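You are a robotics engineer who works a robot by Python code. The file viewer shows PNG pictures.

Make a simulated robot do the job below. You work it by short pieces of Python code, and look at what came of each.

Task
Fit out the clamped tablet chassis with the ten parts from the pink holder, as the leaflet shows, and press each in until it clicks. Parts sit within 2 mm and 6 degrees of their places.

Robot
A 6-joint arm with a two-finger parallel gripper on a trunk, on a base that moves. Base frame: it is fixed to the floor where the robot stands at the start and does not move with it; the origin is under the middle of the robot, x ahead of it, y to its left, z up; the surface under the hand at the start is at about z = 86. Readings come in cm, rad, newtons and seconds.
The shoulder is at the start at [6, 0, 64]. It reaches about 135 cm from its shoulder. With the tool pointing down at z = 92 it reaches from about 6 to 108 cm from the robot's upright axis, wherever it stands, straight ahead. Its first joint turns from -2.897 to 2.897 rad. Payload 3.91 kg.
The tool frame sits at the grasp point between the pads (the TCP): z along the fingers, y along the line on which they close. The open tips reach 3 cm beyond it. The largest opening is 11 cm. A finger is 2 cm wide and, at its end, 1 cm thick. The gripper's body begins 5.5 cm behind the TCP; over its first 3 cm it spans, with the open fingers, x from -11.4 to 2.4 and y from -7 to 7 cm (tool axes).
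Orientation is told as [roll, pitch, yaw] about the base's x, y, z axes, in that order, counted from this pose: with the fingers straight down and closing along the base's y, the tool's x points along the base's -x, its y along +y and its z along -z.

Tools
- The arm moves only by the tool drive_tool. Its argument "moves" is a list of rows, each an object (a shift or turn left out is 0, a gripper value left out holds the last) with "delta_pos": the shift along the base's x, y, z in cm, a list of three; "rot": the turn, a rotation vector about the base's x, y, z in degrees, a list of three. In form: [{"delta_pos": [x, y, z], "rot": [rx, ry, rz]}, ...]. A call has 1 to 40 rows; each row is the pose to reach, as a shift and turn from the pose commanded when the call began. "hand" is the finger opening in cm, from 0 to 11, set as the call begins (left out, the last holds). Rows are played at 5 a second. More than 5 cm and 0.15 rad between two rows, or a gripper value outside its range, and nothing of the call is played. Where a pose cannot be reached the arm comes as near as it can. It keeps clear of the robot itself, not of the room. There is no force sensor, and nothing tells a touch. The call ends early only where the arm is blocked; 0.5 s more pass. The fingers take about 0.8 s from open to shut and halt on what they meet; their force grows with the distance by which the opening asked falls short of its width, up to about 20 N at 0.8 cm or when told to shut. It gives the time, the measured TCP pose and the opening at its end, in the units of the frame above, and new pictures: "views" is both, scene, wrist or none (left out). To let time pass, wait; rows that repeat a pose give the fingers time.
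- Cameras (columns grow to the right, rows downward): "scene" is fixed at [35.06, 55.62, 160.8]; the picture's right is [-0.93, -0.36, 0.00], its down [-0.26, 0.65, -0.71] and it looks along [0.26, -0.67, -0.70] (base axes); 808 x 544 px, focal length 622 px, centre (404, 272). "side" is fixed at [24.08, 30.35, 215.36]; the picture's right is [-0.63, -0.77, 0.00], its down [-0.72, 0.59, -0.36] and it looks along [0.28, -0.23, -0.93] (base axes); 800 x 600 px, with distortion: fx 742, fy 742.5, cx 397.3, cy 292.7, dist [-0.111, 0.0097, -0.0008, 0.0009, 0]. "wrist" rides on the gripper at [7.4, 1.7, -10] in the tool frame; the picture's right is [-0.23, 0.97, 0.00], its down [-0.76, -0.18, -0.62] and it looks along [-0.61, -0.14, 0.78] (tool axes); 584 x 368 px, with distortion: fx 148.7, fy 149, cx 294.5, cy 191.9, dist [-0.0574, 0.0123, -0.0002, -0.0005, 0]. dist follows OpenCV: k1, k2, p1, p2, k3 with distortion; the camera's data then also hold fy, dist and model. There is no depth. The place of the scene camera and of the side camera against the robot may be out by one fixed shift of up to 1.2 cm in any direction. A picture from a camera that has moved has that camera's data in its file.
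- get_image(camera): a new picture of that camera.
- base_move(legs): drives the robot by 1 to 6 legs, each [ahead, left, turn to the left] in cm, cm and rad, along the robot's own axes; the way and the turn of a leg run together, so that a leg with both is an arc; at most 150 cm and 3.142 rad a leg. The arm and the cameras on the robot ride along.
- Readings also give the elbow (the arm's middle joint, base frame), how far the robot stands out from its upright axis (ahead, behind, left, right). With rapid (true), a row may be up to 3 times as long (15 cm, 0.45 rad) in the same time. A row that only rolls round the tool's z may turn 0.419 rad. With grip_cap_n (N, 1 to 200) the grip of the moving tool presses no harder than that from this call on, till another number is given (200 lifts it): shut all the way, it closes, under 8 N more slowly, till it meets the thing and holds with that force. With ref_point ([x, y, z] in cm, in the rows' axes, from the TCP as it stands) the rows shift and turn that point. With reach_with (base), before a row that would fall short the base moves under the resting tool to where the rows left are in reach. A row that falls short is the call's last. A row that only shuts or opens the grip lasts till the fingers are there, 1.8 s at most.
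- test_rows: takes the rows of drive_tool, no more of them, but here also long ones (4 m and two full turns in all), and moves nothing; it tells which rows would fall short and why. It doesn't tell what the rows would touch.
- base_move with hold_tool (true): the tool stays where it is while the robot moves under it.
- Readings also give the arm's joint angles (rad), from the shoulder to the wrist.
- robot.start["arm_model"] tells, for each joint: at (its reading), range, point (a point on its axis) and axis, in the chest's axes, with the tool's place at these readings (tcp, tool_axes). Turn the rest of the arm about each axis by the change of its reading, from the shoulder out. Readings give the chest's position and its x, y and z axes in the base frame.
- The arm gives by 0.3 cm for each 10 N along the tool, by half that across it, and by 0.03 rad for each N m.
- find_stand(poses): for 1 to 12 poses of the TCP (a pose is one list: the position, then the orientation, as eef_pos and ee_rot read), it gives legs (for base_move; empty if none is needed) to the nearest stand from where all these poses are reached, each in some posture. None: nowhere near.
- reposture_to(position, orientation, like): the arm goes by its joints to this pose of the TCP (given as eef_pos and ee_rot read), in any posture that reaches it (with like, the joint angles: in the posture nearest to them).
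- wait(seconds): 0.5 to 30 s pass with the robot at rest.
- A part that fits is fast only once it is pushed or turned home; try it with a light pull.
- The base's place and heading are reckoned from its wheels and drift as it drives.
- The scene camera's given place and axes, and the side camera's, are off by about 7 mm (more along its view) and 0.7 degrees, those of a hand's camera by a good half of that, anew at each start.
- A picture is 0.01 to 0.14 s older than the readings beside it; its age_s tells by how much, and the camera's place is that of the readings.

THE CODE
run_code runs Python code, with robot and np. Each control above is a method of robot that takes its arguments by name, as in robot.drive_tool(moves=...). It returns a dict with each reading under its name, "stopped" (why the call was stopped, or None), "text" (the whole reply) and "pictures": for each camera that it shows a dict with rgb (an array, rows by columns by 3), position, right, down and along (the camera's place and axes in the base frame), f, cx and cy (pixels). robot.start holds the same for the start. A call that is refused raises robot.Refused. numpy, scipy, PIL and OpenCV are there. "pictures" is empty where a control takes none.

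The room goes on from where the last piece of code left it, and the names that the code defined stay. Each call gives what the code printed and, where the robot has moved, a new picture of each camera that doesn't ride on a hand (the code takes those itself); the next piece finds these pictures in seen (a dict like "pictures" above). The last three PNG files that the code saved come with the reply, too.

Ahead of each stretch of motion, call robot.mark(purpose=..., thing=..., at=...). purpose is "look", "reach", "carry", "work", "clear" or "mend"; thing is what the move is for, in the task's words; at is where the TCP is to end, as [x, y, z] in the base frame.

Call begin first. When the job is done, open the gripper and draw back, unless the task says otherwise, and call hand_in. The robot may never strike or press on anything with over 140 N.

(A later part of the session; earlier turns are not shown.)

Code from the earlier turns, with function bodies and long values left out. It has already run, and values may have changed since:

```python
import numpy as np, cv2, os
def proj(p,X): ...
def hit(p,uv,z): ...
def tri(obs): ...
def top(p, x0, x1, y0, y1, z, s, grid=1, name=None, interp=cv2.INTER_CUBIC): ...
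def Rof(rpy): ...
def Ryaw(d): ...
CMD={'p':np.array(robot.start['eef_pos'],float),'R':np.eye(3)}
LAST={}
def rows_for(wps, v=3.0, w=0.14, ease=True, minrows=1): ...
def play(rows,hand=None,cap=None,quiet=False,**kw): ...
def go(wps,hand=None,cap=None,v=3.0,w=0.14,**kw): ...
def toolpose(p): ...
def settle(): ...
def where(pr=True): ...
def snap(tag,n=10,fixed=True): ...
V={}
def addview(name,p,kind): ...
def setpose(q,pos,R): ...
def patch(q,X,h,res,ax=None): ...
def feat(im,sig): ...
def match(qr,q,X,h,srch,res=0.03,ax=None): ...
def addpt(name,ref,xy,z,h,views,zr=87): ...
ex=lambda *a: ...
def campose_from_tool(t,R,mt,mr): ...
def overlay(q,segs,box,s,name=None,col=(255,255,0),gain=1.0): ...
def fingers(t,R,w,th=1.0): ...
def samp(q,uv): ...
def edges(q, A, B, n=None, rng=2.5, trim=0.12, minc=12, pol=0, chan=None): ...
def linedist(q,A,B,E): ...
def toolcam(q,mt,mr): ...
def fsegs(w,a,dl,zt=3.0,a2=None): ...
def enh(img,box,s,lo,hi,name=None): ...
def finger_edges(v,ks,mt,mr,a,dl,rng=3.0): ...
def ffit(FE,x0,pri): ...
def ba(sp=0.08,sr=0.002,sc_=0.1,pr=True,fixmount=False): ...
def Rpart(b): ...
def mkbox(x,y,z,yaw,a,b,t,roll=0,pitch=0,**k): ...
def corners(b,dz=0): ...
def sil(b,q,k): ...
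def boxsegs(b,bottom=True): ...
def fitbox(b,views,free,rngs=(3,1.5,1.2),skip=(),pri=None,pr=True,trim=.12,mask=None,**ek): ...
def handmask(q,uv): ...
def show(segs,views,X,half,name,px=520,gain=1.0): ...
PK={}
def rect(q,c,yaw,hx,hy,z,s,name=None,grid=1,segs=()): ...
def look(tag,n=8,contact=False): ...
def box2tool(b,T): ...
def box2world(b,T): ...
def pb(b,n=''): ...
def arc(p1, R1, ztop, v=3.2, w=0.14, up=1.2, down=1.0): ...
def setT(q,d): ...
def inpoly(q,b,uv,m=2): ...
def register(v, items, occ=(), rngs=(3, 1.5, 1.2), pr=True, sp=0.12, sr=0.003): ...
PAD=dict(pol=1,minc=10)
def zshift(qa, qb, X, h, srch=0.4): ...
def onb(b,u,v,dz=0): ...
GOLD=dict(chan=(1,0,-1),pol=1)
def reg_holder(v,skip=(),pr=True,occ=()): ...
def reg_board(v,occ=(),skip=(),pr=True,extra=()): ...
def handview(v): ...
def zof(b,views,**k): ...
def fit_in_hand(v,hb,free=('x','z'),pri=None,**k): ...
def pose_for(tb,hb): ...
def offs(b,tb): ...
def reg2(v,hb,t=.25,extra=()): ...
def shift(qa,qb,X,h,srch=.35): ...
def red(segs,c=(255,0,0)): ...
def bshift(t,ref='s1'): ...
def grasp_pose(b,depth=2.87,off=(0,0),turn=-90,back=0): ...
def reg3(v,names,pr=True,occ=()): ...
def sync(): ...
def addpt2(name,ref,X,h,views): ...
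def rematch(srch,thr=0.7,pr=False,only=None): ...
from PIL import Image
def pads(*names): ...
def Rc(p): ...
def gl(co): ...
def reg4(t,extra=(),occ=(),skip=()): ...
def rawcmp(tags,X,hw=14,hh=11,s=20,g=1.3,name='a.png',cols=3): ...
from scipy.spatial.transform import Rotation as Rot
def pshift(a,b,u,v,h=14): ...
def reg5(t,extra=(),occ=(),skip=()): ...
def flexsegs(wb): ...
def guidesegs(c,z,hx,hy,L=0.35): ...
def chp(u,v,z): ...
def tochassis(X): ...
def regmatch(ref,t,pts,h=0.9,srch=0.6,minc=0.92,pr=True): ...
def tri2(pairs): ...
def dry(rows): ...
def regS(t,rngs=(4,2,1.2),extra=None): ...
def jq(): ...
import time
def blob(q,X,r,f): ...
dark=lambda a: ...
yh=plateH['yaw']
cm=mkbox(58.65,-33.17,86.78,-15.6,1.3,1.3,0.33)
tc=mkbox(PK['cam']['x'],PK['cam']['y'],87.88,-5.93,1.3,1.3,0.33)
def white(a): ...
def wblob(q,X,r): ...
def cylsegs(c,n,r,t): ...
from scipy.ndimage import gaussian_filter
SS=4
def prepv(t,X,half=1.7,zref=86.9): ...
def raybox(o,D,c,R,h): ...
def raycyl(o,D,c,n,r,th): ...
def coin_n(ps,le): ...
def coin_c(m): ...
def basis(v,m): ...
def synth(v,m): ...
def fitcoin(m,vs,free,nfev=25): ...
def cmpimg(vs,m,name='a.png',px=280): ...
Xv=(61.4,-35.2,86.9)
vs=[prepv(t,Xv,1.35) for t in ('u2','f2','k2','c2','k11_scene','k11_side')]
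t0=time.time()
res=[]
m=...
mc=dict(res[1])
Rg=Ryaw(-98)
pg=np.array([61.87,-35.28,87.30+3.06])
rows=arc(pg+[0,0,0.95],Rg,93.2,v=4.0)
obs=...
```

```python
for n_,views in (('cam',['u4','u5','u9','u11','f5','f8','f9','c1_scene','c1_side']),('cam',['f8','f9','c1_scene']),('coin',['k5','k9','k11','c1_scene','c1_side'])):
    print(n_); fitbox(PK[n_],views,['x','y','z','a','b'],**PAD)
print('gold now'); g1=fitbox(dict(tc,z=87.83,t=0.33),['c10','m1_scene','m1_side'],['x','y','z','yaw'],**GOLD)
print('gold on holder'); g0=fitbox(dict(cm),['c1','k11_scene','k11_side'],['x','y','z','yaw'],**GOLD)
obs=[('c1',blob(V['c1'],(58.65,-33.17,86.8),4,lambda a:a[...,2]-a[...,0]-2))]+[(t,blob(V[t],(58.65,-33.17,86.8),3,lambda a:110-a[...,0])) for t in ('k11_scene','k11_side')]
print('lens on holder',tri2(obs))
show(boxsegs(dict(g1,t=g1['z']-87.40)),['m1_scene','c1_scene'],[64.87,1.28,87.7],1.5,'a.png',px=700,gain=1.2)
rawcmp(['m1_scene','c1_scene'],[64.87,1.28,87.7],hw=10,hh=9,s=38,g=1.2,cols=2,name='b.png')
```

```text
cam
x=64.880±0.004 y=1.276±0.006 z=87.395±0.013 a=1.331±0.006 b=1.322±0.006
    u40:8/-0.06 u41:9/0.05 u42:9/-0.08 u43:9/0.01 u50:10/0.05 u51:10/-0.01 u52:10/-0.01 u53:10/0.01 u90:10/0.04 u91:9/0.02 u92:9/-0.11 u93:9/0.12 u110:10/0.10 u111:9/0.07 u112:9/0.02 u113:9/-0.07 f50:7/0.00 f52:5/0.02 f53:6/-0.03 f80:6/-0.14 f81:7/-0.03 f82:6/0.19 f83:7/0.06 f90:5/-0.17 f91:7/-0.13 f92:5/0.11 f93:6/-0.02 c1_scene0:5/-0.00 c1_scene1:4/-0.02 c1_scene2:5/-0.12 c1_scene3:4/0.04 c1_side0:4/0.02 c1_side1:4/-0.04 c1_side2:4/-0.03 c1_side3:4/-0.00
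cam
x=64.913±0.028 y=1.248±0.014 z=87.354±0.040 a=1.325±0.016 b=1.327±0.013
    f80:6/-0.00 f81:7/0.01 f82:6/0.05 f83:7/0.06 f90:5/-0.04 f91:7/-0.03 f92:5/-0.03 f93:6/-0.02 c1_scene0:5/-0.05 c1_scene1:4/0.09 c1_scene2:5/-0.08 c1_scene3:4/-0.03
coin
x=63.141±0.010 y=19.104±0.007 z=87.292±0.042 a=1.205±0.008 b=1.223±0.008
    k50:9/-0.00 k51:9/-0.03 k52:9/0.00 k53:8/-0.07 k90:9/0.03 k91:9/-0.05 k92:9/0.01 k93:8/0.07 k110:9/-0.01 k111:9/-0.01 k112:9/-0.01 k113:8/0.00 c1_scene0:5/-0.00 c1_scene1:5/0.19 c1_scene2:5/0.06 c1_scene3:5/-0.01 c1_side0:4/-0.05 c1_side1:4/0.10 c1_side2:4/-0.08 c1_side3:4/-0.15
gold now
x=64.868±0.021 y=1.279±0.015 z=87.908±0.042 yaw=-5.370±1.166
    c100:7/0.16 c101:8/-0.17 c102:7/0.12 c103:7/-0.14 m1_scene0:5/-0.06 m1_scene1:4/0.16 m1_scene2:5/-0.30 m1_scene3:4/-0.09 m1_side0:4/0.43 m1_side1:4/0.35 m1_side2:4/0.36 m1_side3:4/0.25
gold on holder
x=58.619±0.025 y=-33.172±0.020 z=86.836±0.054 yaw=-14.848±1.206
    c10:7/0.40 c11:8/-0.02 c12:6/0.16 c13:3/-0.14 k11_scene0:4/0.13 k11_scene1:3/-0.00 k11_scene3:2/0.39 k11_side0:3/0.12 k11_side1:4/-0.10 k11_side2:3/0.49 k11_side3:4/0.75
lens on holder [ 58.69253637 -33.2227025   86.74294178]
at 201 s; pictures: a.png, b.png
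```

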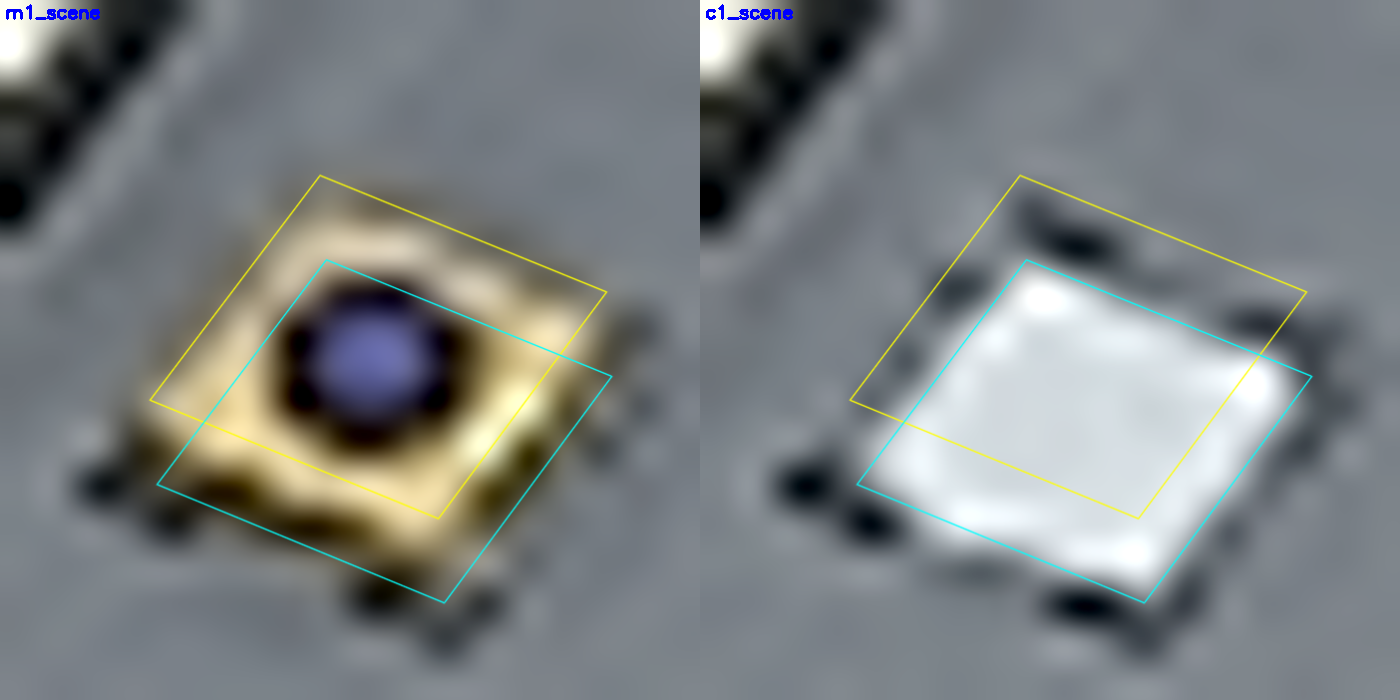

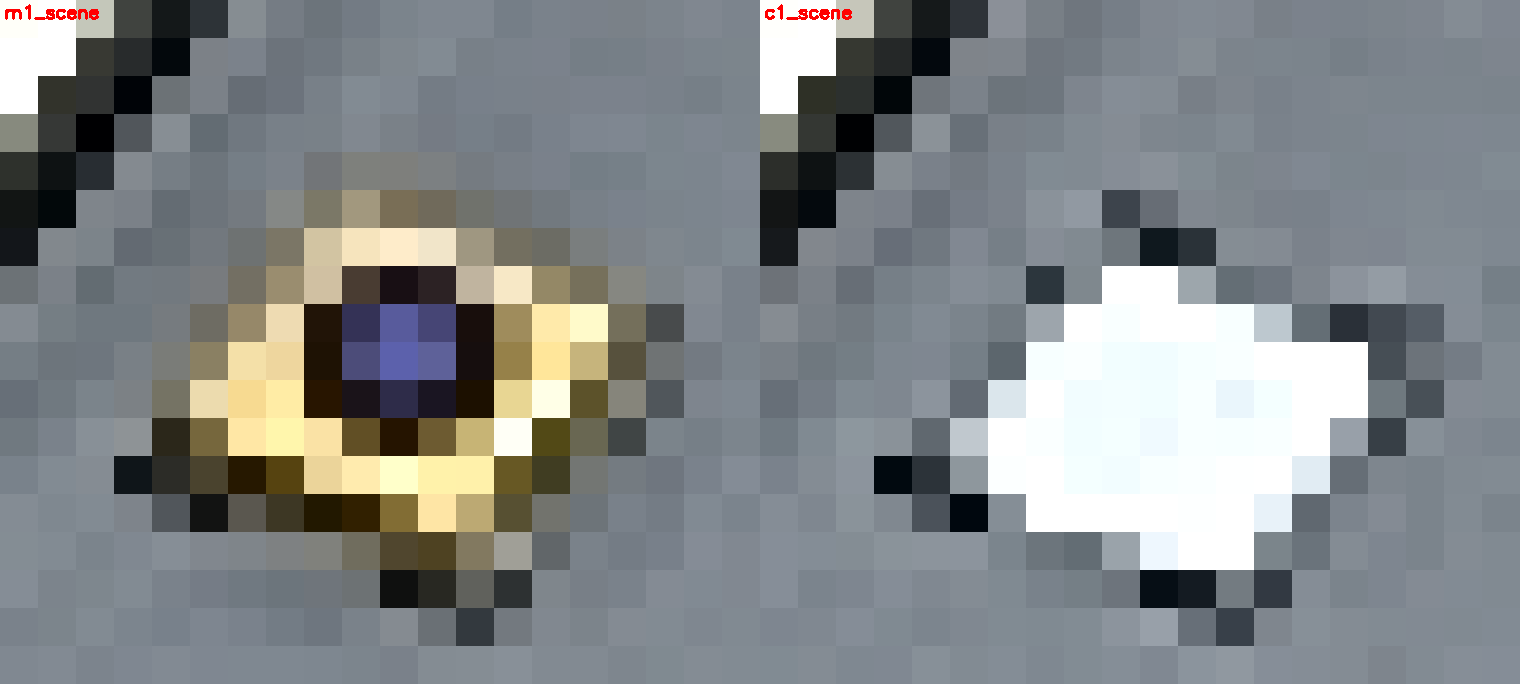

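```python
def psf(a,v):
    s=v['sig']*SS; g=gaussian_filter(a,s,mode='nearest')
    if 'scene' in v['t']: g=g+v.get('us',0.9)*(g-gaussian_filter(g,1.1*SS,mode='nearest'))
    n=v['n']; return g.reshape(n,SS,n,SS).mean((1,3)).ravel()
def basisC(v,m):
    o,D,n=v['o'],v['D'],v['n']; zb=m['zb']; tp=(zb-o[2])/D[:,2]
    Rb=Ryaw(m['yaw']); tb_,k=raybox(o,D,np.array([m['x'],m['y'],zb+m['t']/2]),Rb,np.array([.65,.65,m['t']/2]))
    tc_,rim,Np,sg=raycyl(o,D,np.array([m['x'],m['y'],zb+m['t']]),np.array([0,0,1.]),m['r'],2*max(m['hl'],0.002))
    w=np.argmin(np.c_[tp+1e-6,tb_,tc_],1); Pp=o+tp[:,None]*D; pl=(Pp-[m['x'],m['y'],0])@Rb
    db=np.hypot(np.clip(np.abs(pl[:,0])-.65,0,None),np.clip(np.abs(pl[:,1])-.65,0,None)); blue=(w==2)&~rim&((Np**2).sum(1)<(m['rb']/m['r'])**2)
    B=[w==0,(w==0)*pl[:,0],(w==0)*pl[:,1],(w==0)*np.exp(-db/0.3),(w==1)&(k==0),(w==1)&(k==1),(w==1)&(k==2),(w==2)&~blue,blue]
    return np.array([psf(np.asarray(b,float).reshape(n*SS,n*SS),v) for b in B]).T
def synthC(v,m):
    B=basisC(v,m); Y=v['img'].reshape(-1,3); ok=v['ok'].ravel(); pri=np.zeros((B.shape[1],3)); pri[4]=pri[5]=[110,70,40]; pri[7]=[20,20,20]
    lam=0.03; co=np.linalg.solve(B[ok].T@B[ok]+lam*np.eye(B.shape[1]),B[ok].T@Y[ok]+lam*pri)
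    return B@co,((B@co-Y)[ok]).ravel()
def fitgen(syn,m,vs,free,nfev=8,sc={}):
    m0=dict(m)
    def mk(x): mm=dict(m0); mm.update({k:m0[k]+x[i]*sc.get(k,0.1) for i,k in enumerate(free)}); return mm
    def f(x): mm=mk(x); return np.r_[np.concatenate([syn(v,mm)[1] for v in vs])/8,x*0.5]
    x=np.zeros(len(free))
    for it in range(nfev):
        r=f(x); J=np.array([(f(x+0.25*e)-f(x-0.25*e))/0.5 for e in np.eye(len(x))]).T
        w=1/np.sqrt(np.sqrt(1+(r/2)**2)); dx=np.clip(-np.linalg.lstsq(J*w[:,None],r*w,rcond=None)[0],-1,1); x=x+dx
        if np.abs(dx).max()<0.03: break
    mm=mk(x); print(it,'rms',round(float(np.sqrt((f(x)**2).mean())*8),2),{k:round(float(v_),3) for k,v_ in mm.items()}); return mm
def cmpgen(syn,vs,m,name='a.png',px=280):
    top=[cv2.resize(np.clip(v['img'],0,255).astype(np.uint8),(px,px),interpolation=cv2.INTER_CUBIC) for v in vs]
    bot=[cv2.resize(np.clip(syn(v,m)[0].reshape(v['n'],v['n'],3),0,255).astype(np.uint8),(px,px),interpolation=cv2.INTER_CUBIC) for v in vs]
    Image.fromarray(np.vstack([np.hstack(top),np.hstack(bot)])).save(name)
def pv(t,X,h):
    v=prepv(t,X,h); v['ok']=np.ones((v['n'],v['n']),bool); return v
vh=[pv(t,(58.65,-33.17,86.65),0.95) for t in ('u2','k2','k1','c1','k11_scene','k11_side')]
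mh=dict(x=58.65,y=-33.17,zb=86.45,yaw=-15.5,t=0.3,hl=0.06,r=0.42,rb=0.25)
mh=fitgen(synthC,mh,vh,list(mh),sc={'yaw':3}); cmpgen(synthC,vh,mh,'a.png')
vp=[pv(t,(64.87,1.28,87.65),0.95) for t in ('c10','m1_scene','m1_side')]
mp=fitgen(synthC,dict(mh,x=64.87,y=1.28,zb=87.42,yaw=-5.9),vp,['x','y','zb','yaw'],sc={'yaw':3}); cmpgen(synthC,vp,mp,'b.png',px=400)
```

```text
3 rms 10.15 {'x': 58.662, 'y': -33.207, 'zb': 86.419, 'yaw': -15.841, 't': 0.305, 'hl': 0.118, 'r': 0.427, 'rb': 0.246}
4 rms 13.9 {'x': 64.912, 'y': 1.253, 'zb': 87.367, 'yaw': -5.981, 't': 0.305, 'hl': 0.118, 'r': 0.427, 'rb': 0.246}
at 201 s; pictures: a.png, b.png
```

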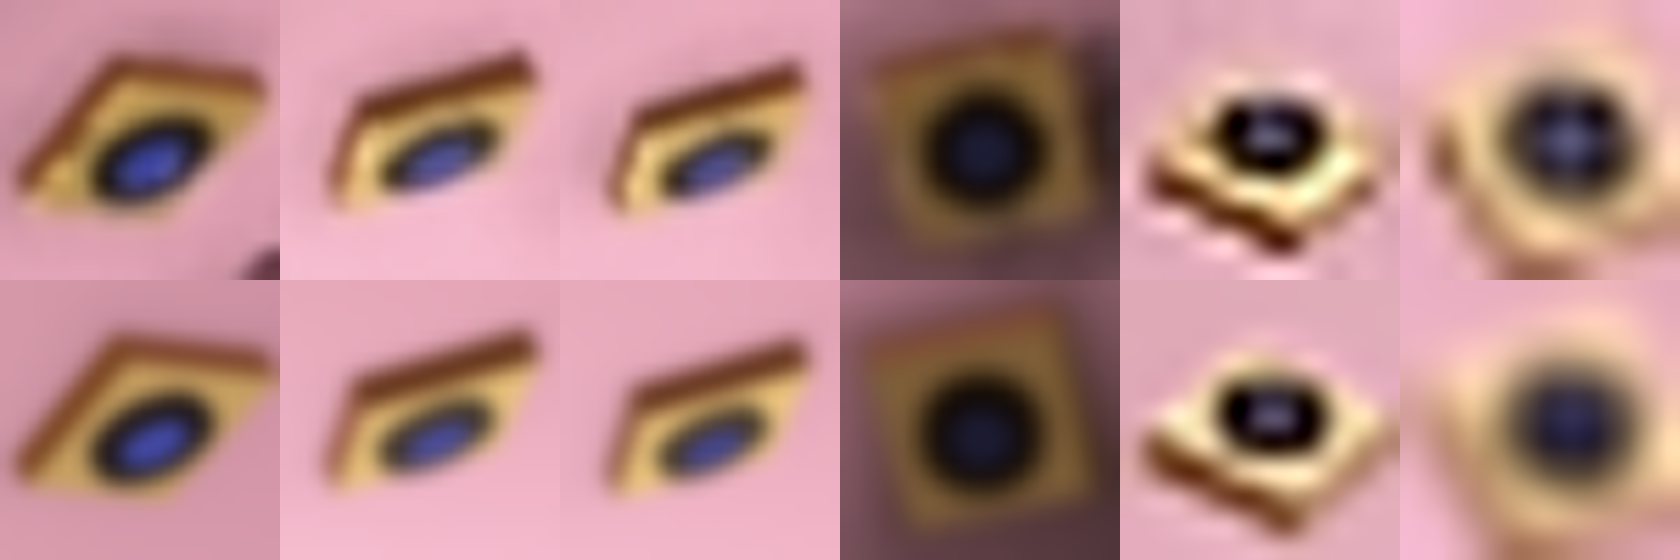

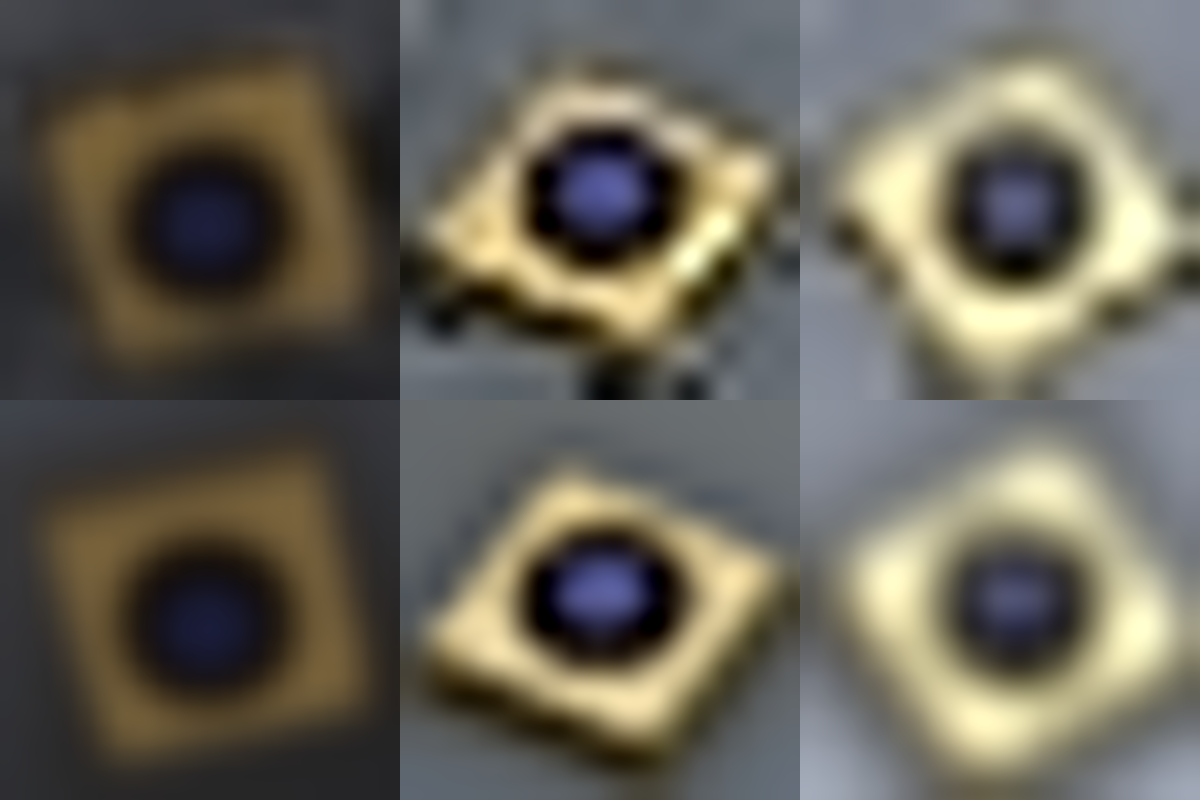

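```python
go([(CMD['p']+[0.12,0.05,-0.5],CMD['R']),(CMD['p']+[0.12,0.05,-1.05],CMD['R'])],v=0.6)
look('m2'); T=regS('m2',extra=[])
ptsN=[(61.5,-29.7,87.0),(55.2,-30.5,86.9),(54.7,-35.4,86.9),(49.7,-33.8,86.9),(50.2,-29.0,86.9),(55.85,-24.0,86.9),(64.6,-39.3,86.45),(70.5,-30,88.0),(45,-37.5,86.45)]
T=regmatch('m1','m2',ptsN)
show(cylsegs(coin_c(mc),coin_n(mc['ps'],mc['le']),mc['r'],mc['th'])+fingers(*T,1.9),['m2','m2_scene'],[61.6,-35.2,87.1],2.2,'b.png',px=800,gain=1.3)
```

```text
t 202.2 pos [61.85, -35.02, 90.46] err [-0.14  0.21  0.2 ] rerr [-0.001 -0.004 -0.003] w 1.8 stop None
settled [ 61.708 -35.223  90.362] err [-0.282  0.007  0.102] rerr [-0.0023 -0.0024 -0.0014]
m2 T [ 61.825 -35.247  90.392] d [ 0.116 -0.024  0.03 ] [ 0.0014 -0.0006 -0.0008] vs cmd [-0.165 -0.017  0.132] [-0.0009 -0.003  -0.0022] sd [0.023 0.047 0.045]
    plate1:40/0.06 plate2:23/-0.01 plate3:35/0.00
m2 T [ 61.839 -35.247  90.367] d [ 0.1309 -0.024   0.0047  0.0008  0.0011 -0.0006] n 9 res px [ 0.63 -0.27 -0.23 -0.23 -0.1   0.03  0.09  0.18  0.04  0.05  0.   -0.01
 -0.04 -0.02  0.01  0.04  0.02 -0.01]
at 202 s; pictures: scene, side, b.png
```

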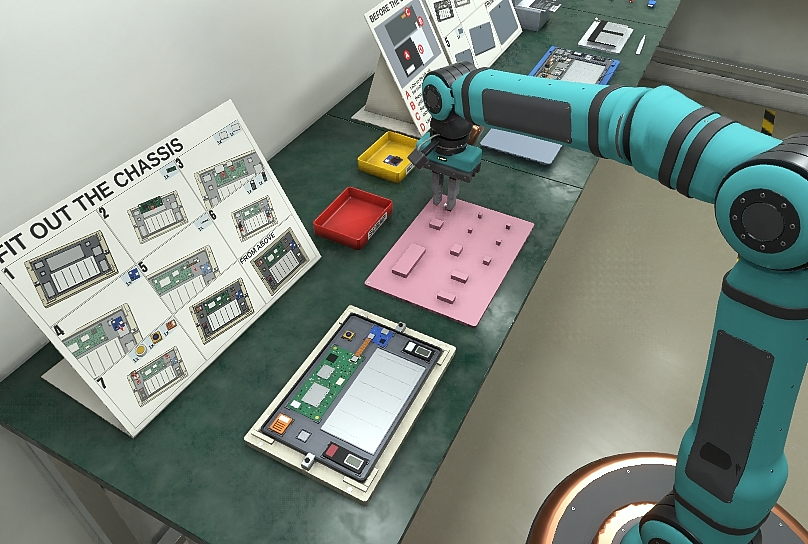

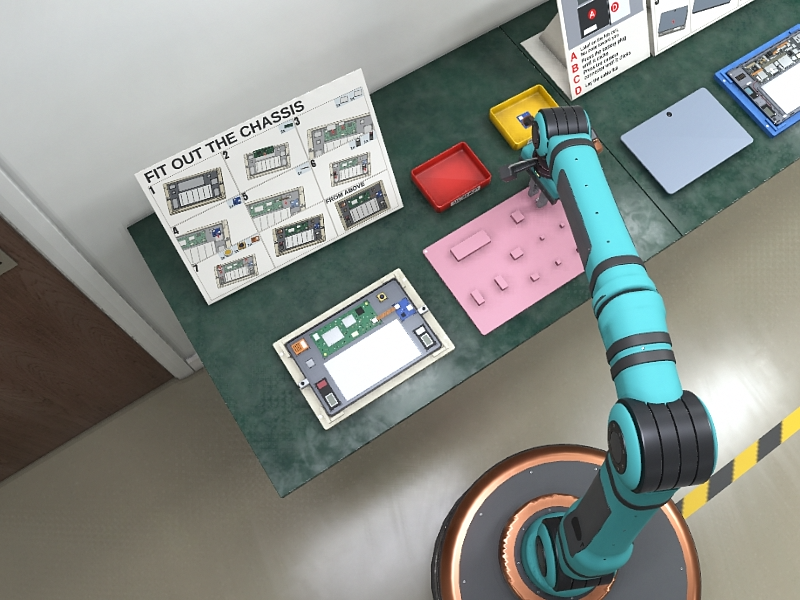

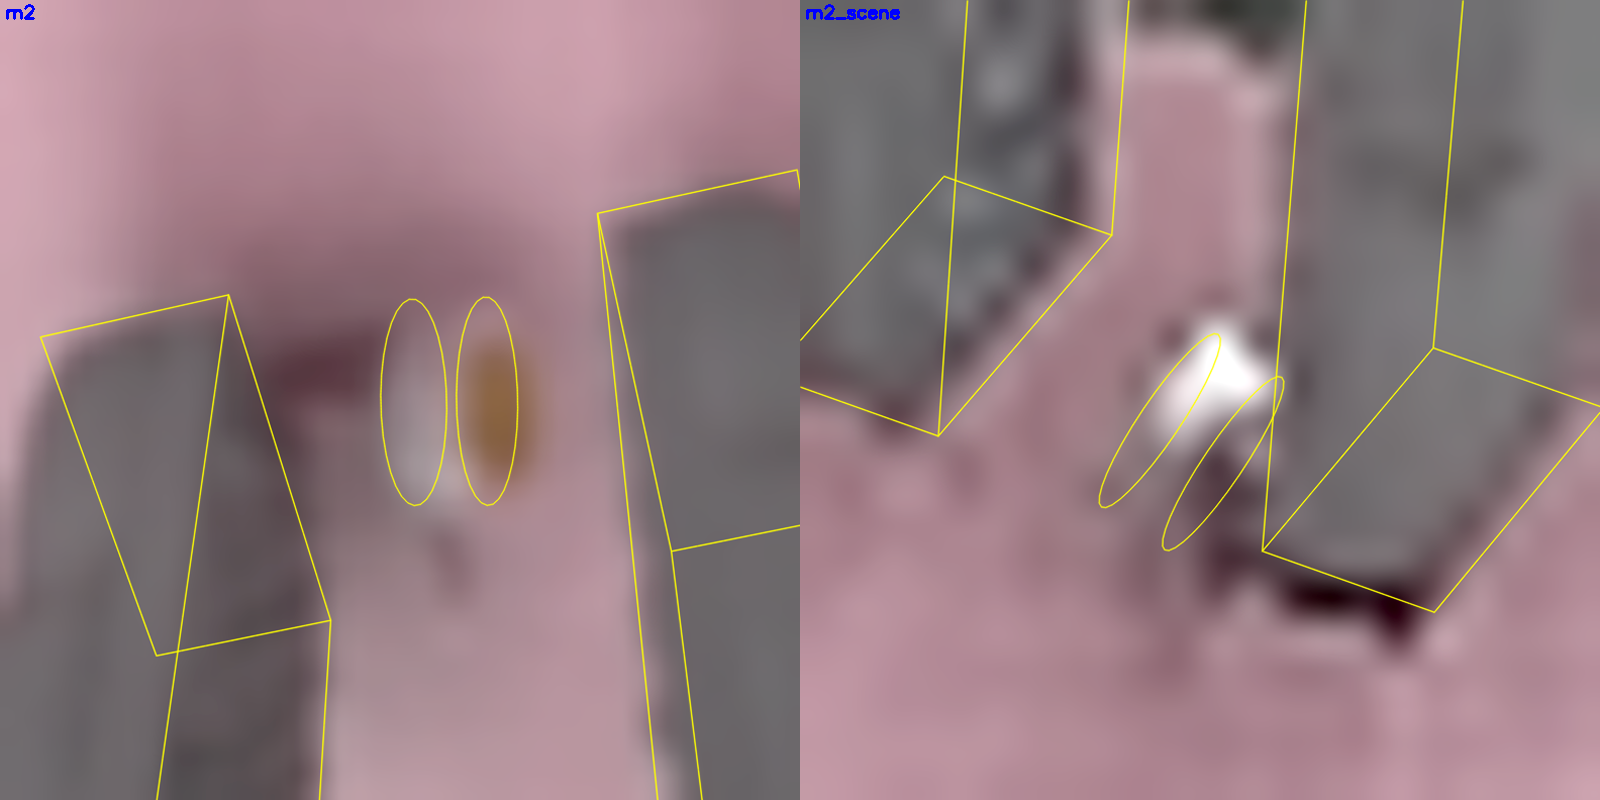

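```python
play([(CMD['p'],CMD['R'])],hand=0,cap=6)
look('m3'); T=regmatch('m1','m3',ptsN)
show(fingers(*T,LAST['width']+.1),['m3','m3_scene','m3_side'],[61.8,-35.2,87.1],1.8,'b.png',px=560,gain=1.5)
```

```text
t 203.2 pos [61.89, -35.04, 90.47] err [-0.1   0.19  0.21] rerr [ 0.003 -0.001 -0.002] w 0.31 stop None
settled [ 61.776 -35.201  90.45 ] err [-0.214  0.029  0.19 ] rerr [ 0.0037  0.0016 -0.0016]
m3 T [ 61.859 -35.267  90.388] d [ 0.0836 -0.0658 -0.0627 -0.0043 -0.0009 -0.001 ] n 7 res px [-0.07 -0.11 -0.04 -0.    0.06  0.24 -0.05 -0.    0.04  0.01  0.01  0.01
  0.04 -0.01]
at 203 s; pictures: scene, side, b.png
```

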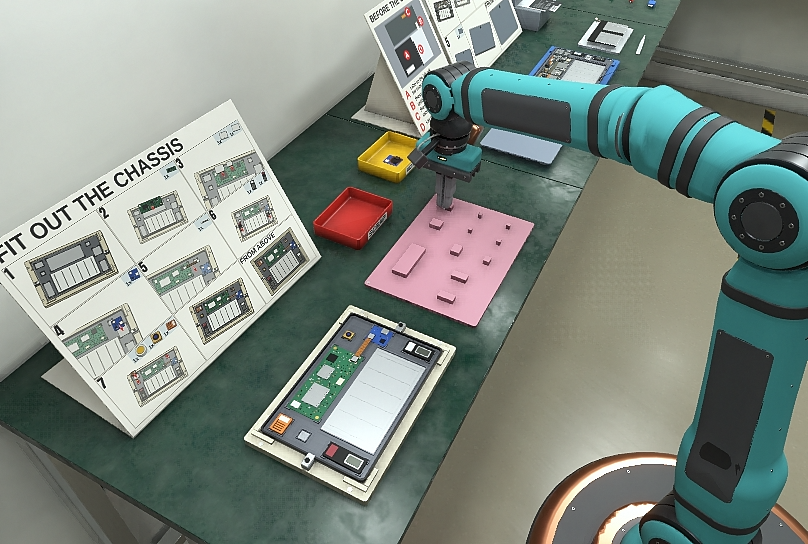

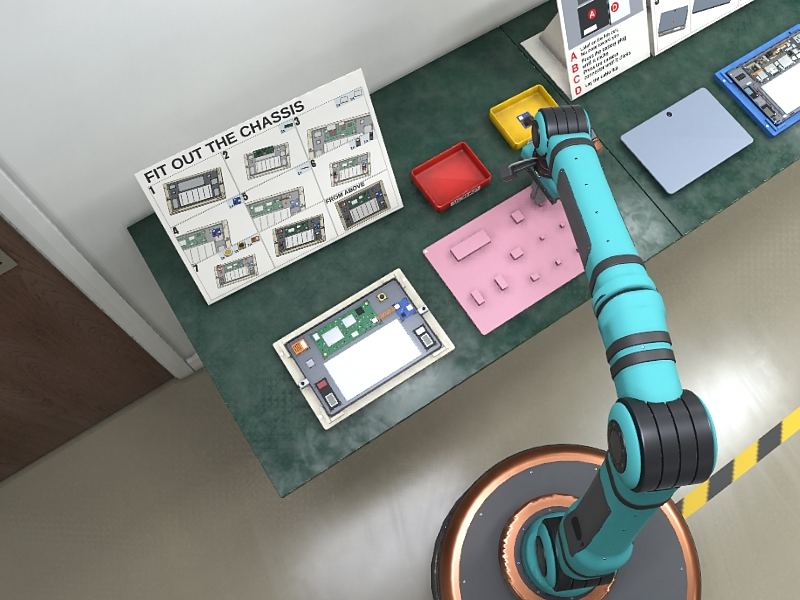

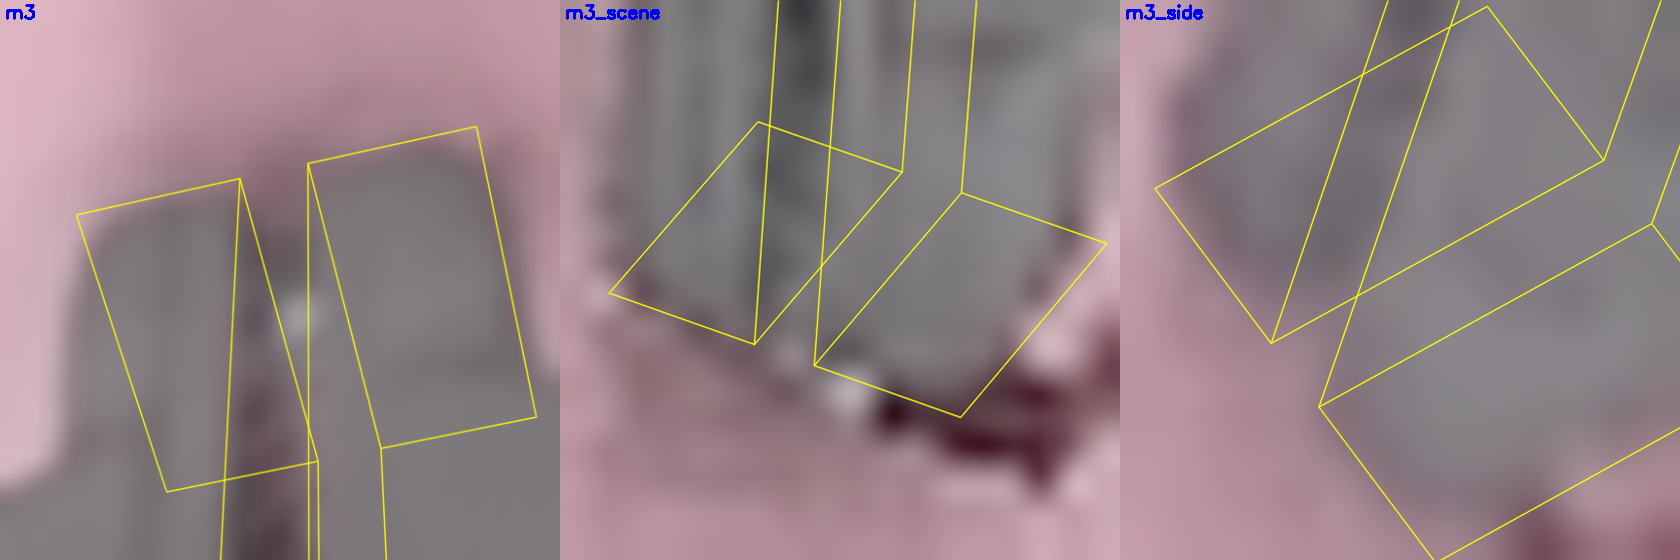

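```python
hf=np.array([0,-0.17,-3.94]); Rx=lambda d:Rot.from_euler('x',d,degrees=True).as_matrix()
F0=CMD['p']+CMD['R']@hf; off0=CMD['p']-T[0]; print(F0,off0)
F1=np.array([59.0,-33.05,86.45+0.25])+off0; Rg=Ryaw(-98)
sm=lambda u:(lambda c:c*c*(3-2*c))(np.clip(u,0,1))
rows=[]
for s in np.linspace(0,1,12)[1:]:
    h=sm((s-.18)/.66); z=F0[2]+1.2*sm(s/.36)+(F1[2]-F0[2]-1.2)*sm((s-.6)/.4)
    Ri=Rg@Rx(30*sm((s-.15)/.75)); Fi=np.r_[F0[:2]+h*(F1[:2]-F0[:2]),z]; rows.append((Fi-Ri@hf,Ri))
for p_,R_ in rows: print(p_.round(2),(p_+R_@hf).round(2))
dry(rows)
robot.mark(purpose='carry',thing='coin motor',at=[float(x) for x in rows[-1][0]])
play(rows)
look('m4'); T=regS('m4',extra=[]); print('foot',T[0]+T[1]@hf)
cc=T[0]+T[1]@np.array([0,0,-3.34])
show(fingers(*T,LAST['width']+.1)+cylsegs(cc,T[1][:,1],0.6,0.34),['m4','m4_scene','m4_side'],cc,1.8,'b.png',px=560,gain=1.4)
```

```text
[ 61.82165443 -35.20634057  86.32      ] [ 0.13069508  0.03693661 -0.12777516]
[ 61.99 -35.23  90.45] [ 61.82 -35.21  86.51]
[ 61.98 -35.23  90.87] [ 61.82 -35.21  86.93]
[ 61.7  -35.09  91.29] [ 61.68 -35.09  87.34]
[ 61.08 -34.76  91.46] [ 61.31 -34.79  87.52]
[ 60.24 -34.3   91.42] [ 60.81 -34.38  87.52]
[ 59.33 -33.8   91.35] [ 60.26 -33.93  87.52]
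[ 58.47 -33.33  91.23] [ 59.74 -33.51  87.5 ]
[ 57.78 -32.96  90.91] [ 59.34 -33.18  87.29]
[ 57.39 -32.77  90.51] [ 59.14 -33.02  86.98]
[ 57.33 -32.76  90.19] [ 59.13 -33.01  86.7 ]
[ 57.33 -32.76  90.07] [ 59.13 -33.01  86.57]
every row is in reach
t 206.0 pos [57.27, -32.49, 90.22] err [-0.06  0.27  0.15] rerr [ 0.001 -0.003 -0.001] w 0.33 stop None
settled [ 57.218 -32.727  90.238] err [-0.107  0.032  0.169] rerr [ 0.0027 -0.0014  0.0004]
m4 T [ 57.243 -32.783  90.119] d [ 0.025 -0.056 -0.12 ] [-0.0004 -0.0005 -0.    ] vs cmd [-0.082 -0.024  0.05 ] [ 0.0023 -0.0019  0.0004] sd [0.034 0.051 0.018]
    plate1:24/0.03 plate2:6/-0.04 plate3:40/0.03
foot [ 59.05503072 -33.02852633  86.62459515]
at 206 s; pictures: scene, side, b.png
```

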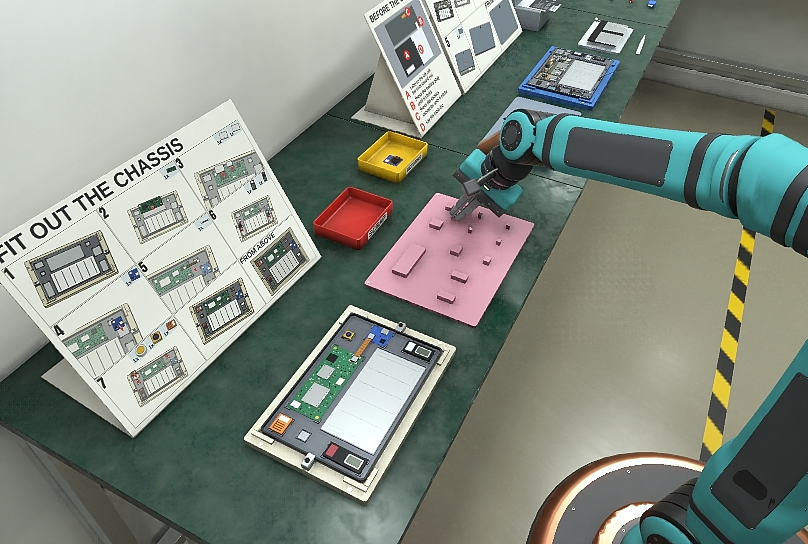

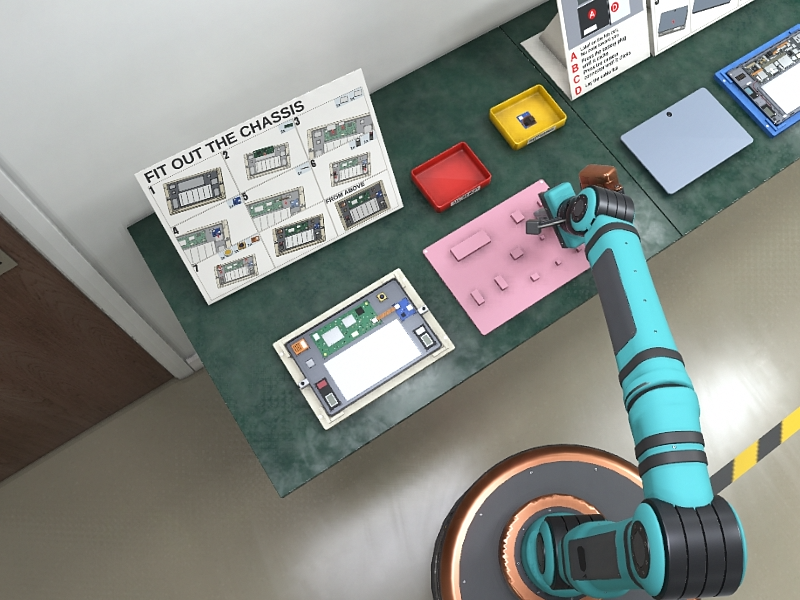

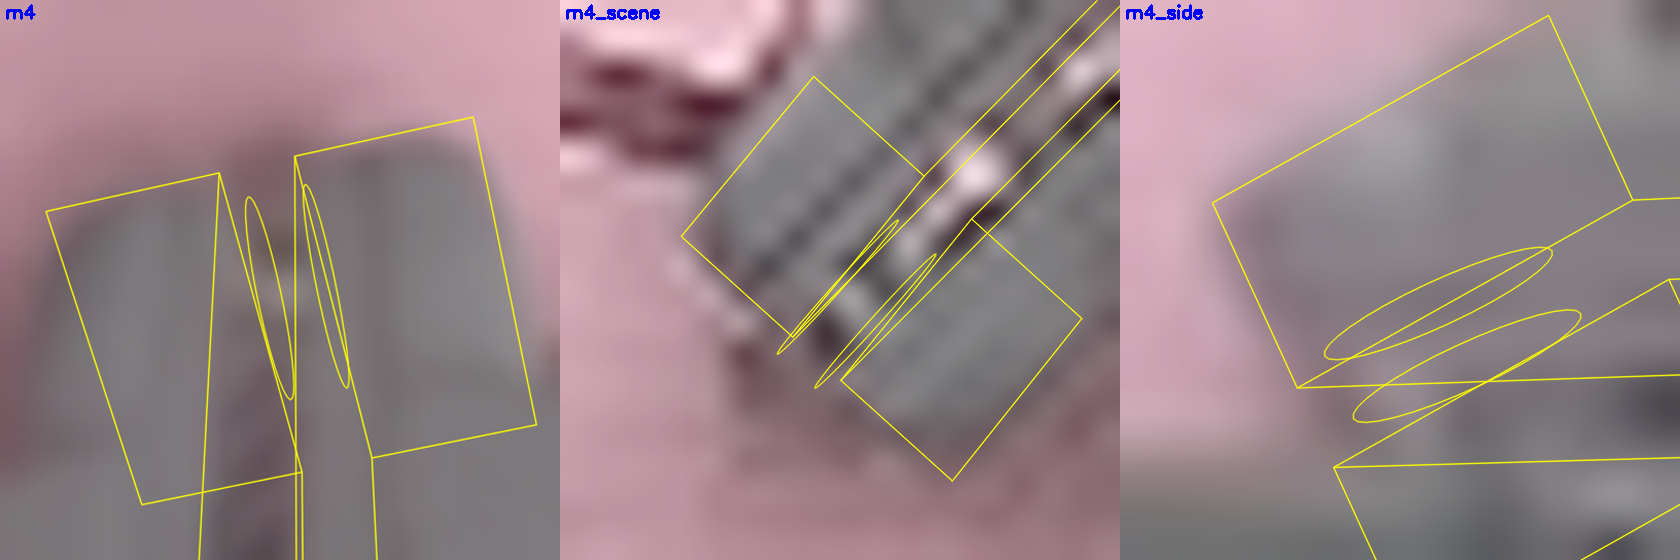

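```python
go([(CMD['p']+[0,0,-0.15],CMD['R'])],v=0.5)
robot.mark(purpose='clear',thing='coin motor',at=[57.9,-32.9,90.9])
play([(CMD['p'],CMD['R'])],hand=0.85)
look('m5'); T=regS('m5',extra=[]); print('foot',T[0]+T[1]@hf)
cc=np.array([58.7,-33.0,86.9])
show([],['m5','m5_scene','m5_side'],cc,1.8,'b.png',px=560,gain=1.4)
```

```text
t 206.3 pos [57.28, -32.47, 90.19] err [-0.05  0.29  0.27] rerr [ 0.002  0.    -0.002] w 0.33 stop None
t 207.5 pos [57.2, -32.42, 90.08] err [-0.13  0.34  0.16] rerr [ 0.003  0.002 -0.002] w 0.84 stop None
settled [ 57.255 -32.65   90.033] err [-0.071  0.109  0.113] rerr [ 0.0036  0.0027 -0.0002]
m5 T [ 57.257 -32.726  90.04 ] d [ 0.002 -0.076  0.007] [ 0.0001 -0.0005  0.0003] vs cmd [-0.069  0.033  0.121] [0.0037 0.0022 0.0001] sd [0.034 0.049 0.018]
    plate1:24/0.05 plate2:7/-0.02 plate3:40/0.01
foot [ 59.05439722 -32.96640659  86.53827868]
at 208 s; pictures: scene, side, b.png
```

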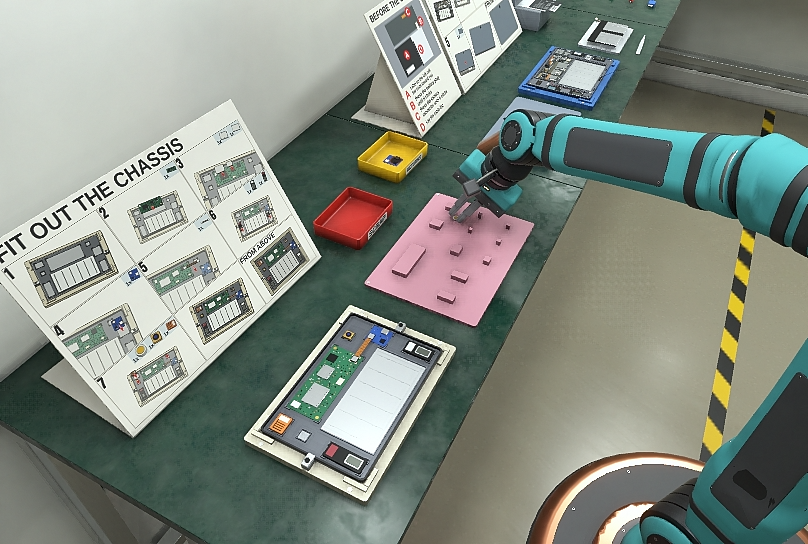

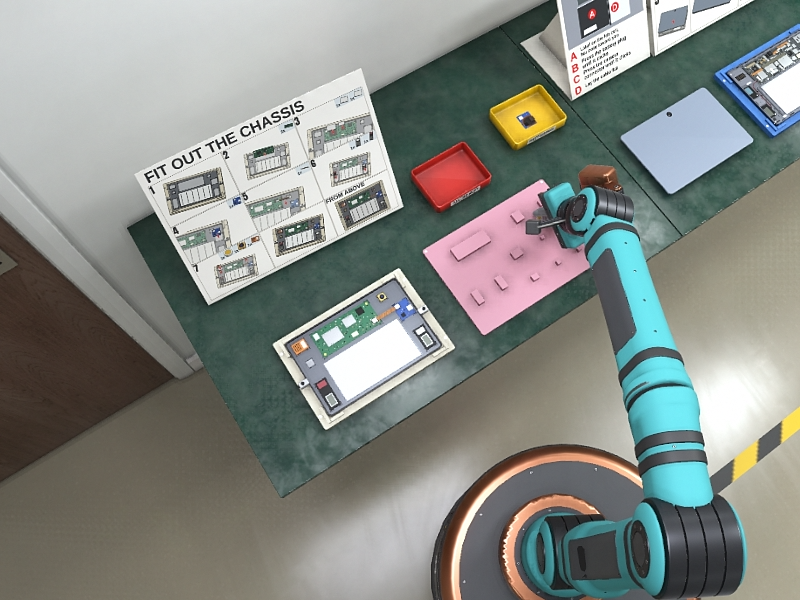

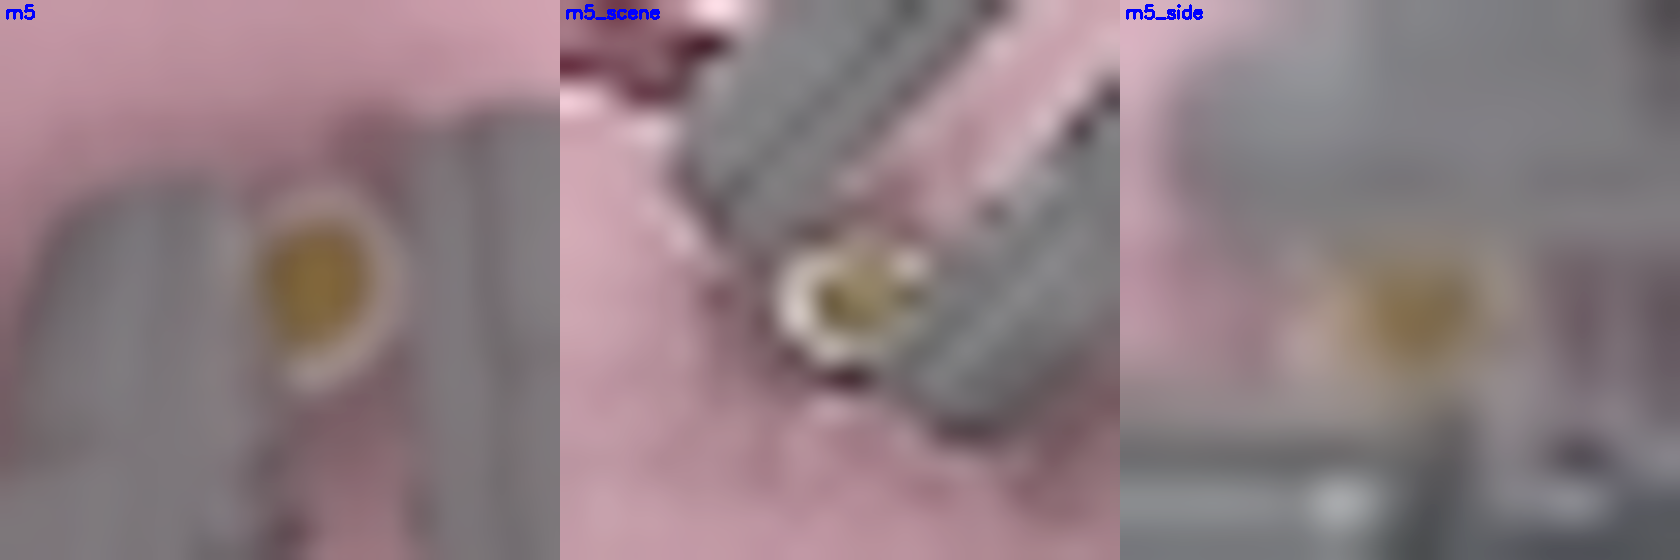

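```python
goldw=lambda a:(a[...,0]+a[...,1])/2-a[...,2]-18
obs=[(t,blob(V[t],(58.75,-33.1,86.8),5 if t=='m5' else 4,goldw)) for t in ('m5','m5_scene','m5_side')]
Xg=tri2(obs); print(Xg,[(proj(V[t],Xg)-uv).round(2) for t,uv in obs])
show(cylsegs([Xg[0],Xg[1],86.62],[0,0,1],0.6,0.34),['m5','m5_scene','m5_side'],Xg,1.5,'b.png',px=560,gain=1.4)
```

```text
[ 58.79730157 -32.95220924  86.9031383 ] [array([-0.16, -0.71]), array([0.27, 0.04]), array([ 0.11, -0.31])]
at 208 s; pictures: b.png
```

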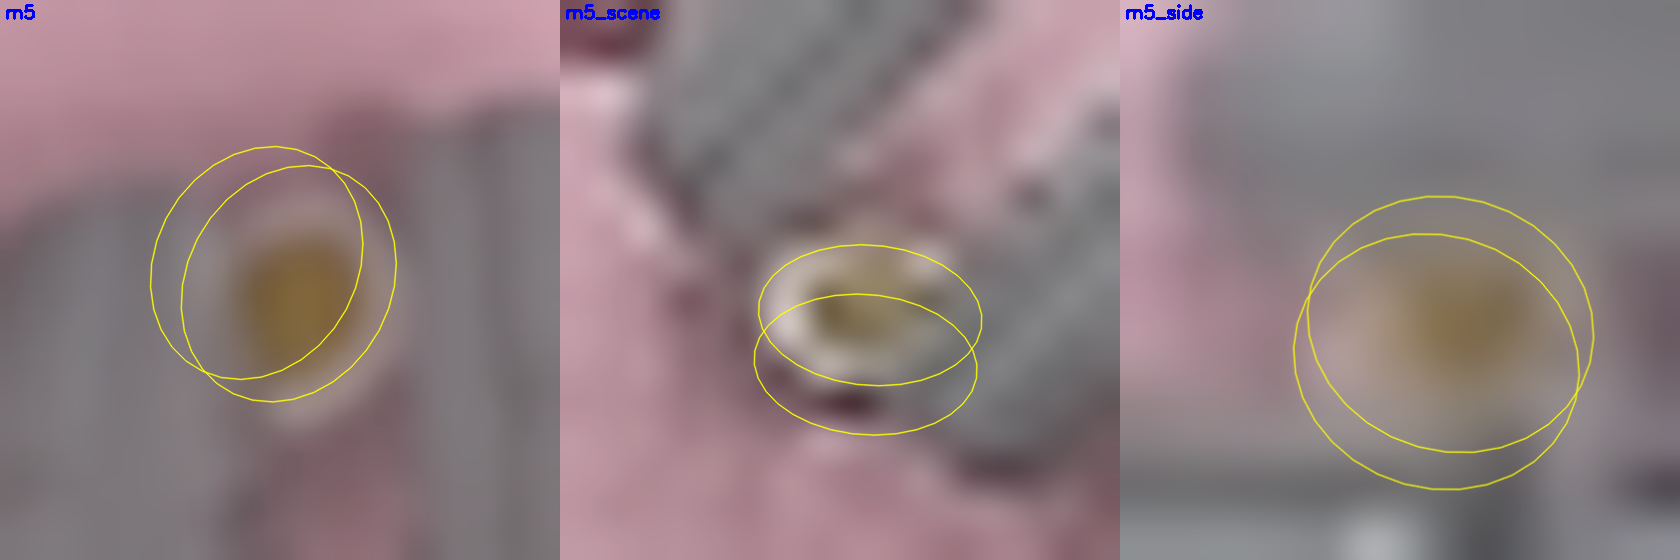

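```python
ht=np.array([0,0,-3.06]); M0=CMD['p']+CMD['R']@ht; Rg=Ryaw(-98); print(M0)
M1=np.array([58.85,-33.0,87.55])
def rowM(M,th): Ri=Rg@Rx(th); return (np.array(M)-Ri@ht,Ri)
robot.mark(purpose='reach',thing='coin motor',at=[58.8,-33.0,89.66])
play([rowM(M0+[-0.1,0,0.35],28),rowM(M0+[-0.1,0,0.6],22)])
play([rowM(0.6*(M0+[-0.1,0,0.6])+0.4*M1+[0,0,.1],15),rowM(0.25*(M0+[-0.1,0,0.6])+0.75*M1+[0,0,.1],7.5),rowM(M1+[0,0,0.05],2),rowM(M1,0)],hand=2.1,cap=20)
look('m6'); T=regS('m6',extra=[])
obs=[(t,blob(V[t],(58.75,-33.0,86.8),6 if t=='m6' else 4,goldw)) for t in ('m6','m6_scene')]
Xg=tri2(obs); print(Xg,[(proj(V[t],Xg)-uv).round(2) for t,uv in obs])
show(cylsegs([Xg[0],Xg[1],86.62],[0,0,1],0.6,0.34),['m6','m6_scene','m6_side'],Xg,1.8,'b.png',px=560,gain=1.3)
```

```text
[ 58.84076867 -32.97231689  87.2693272 ]
t 208.5 pos [57.57, -32.79, 90.88] err [-0.04  0.02  0.17] rerr [-0.003  0.002  0.   ] w 0.84 stop None
t 209.9 pos [58.83, -32.86, 90.86] err [-0.02  0.14  0.25] rerr [0.001 0.003 0.   ] w 2.09 stop None
settled [ 58.923 -32.993  90.8  ] err [0.073 0.007 0.19 ] rerr [0.0011 0.0054 0.0005]
m6 T [ 58.916 -33.059  90.688] d [-0.007 -0.066 -0.112] [ 0.0003 -0.0012 -0.0004] vs cmd [ 0.066 -0.059  0.078] [0.0014 0.0042 0.0002] sd [0.027 0.047 0.03 ]
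    plate1:40/0.07 plate2:17/-0.03 plate3:39/0.05
[ 58.80639766 -33.05299328  86.83568517] [array([ 0.13, -0.22]), array([ 0.12, -0.06])]
at 210 s; pictures: scene, side, b.png
```

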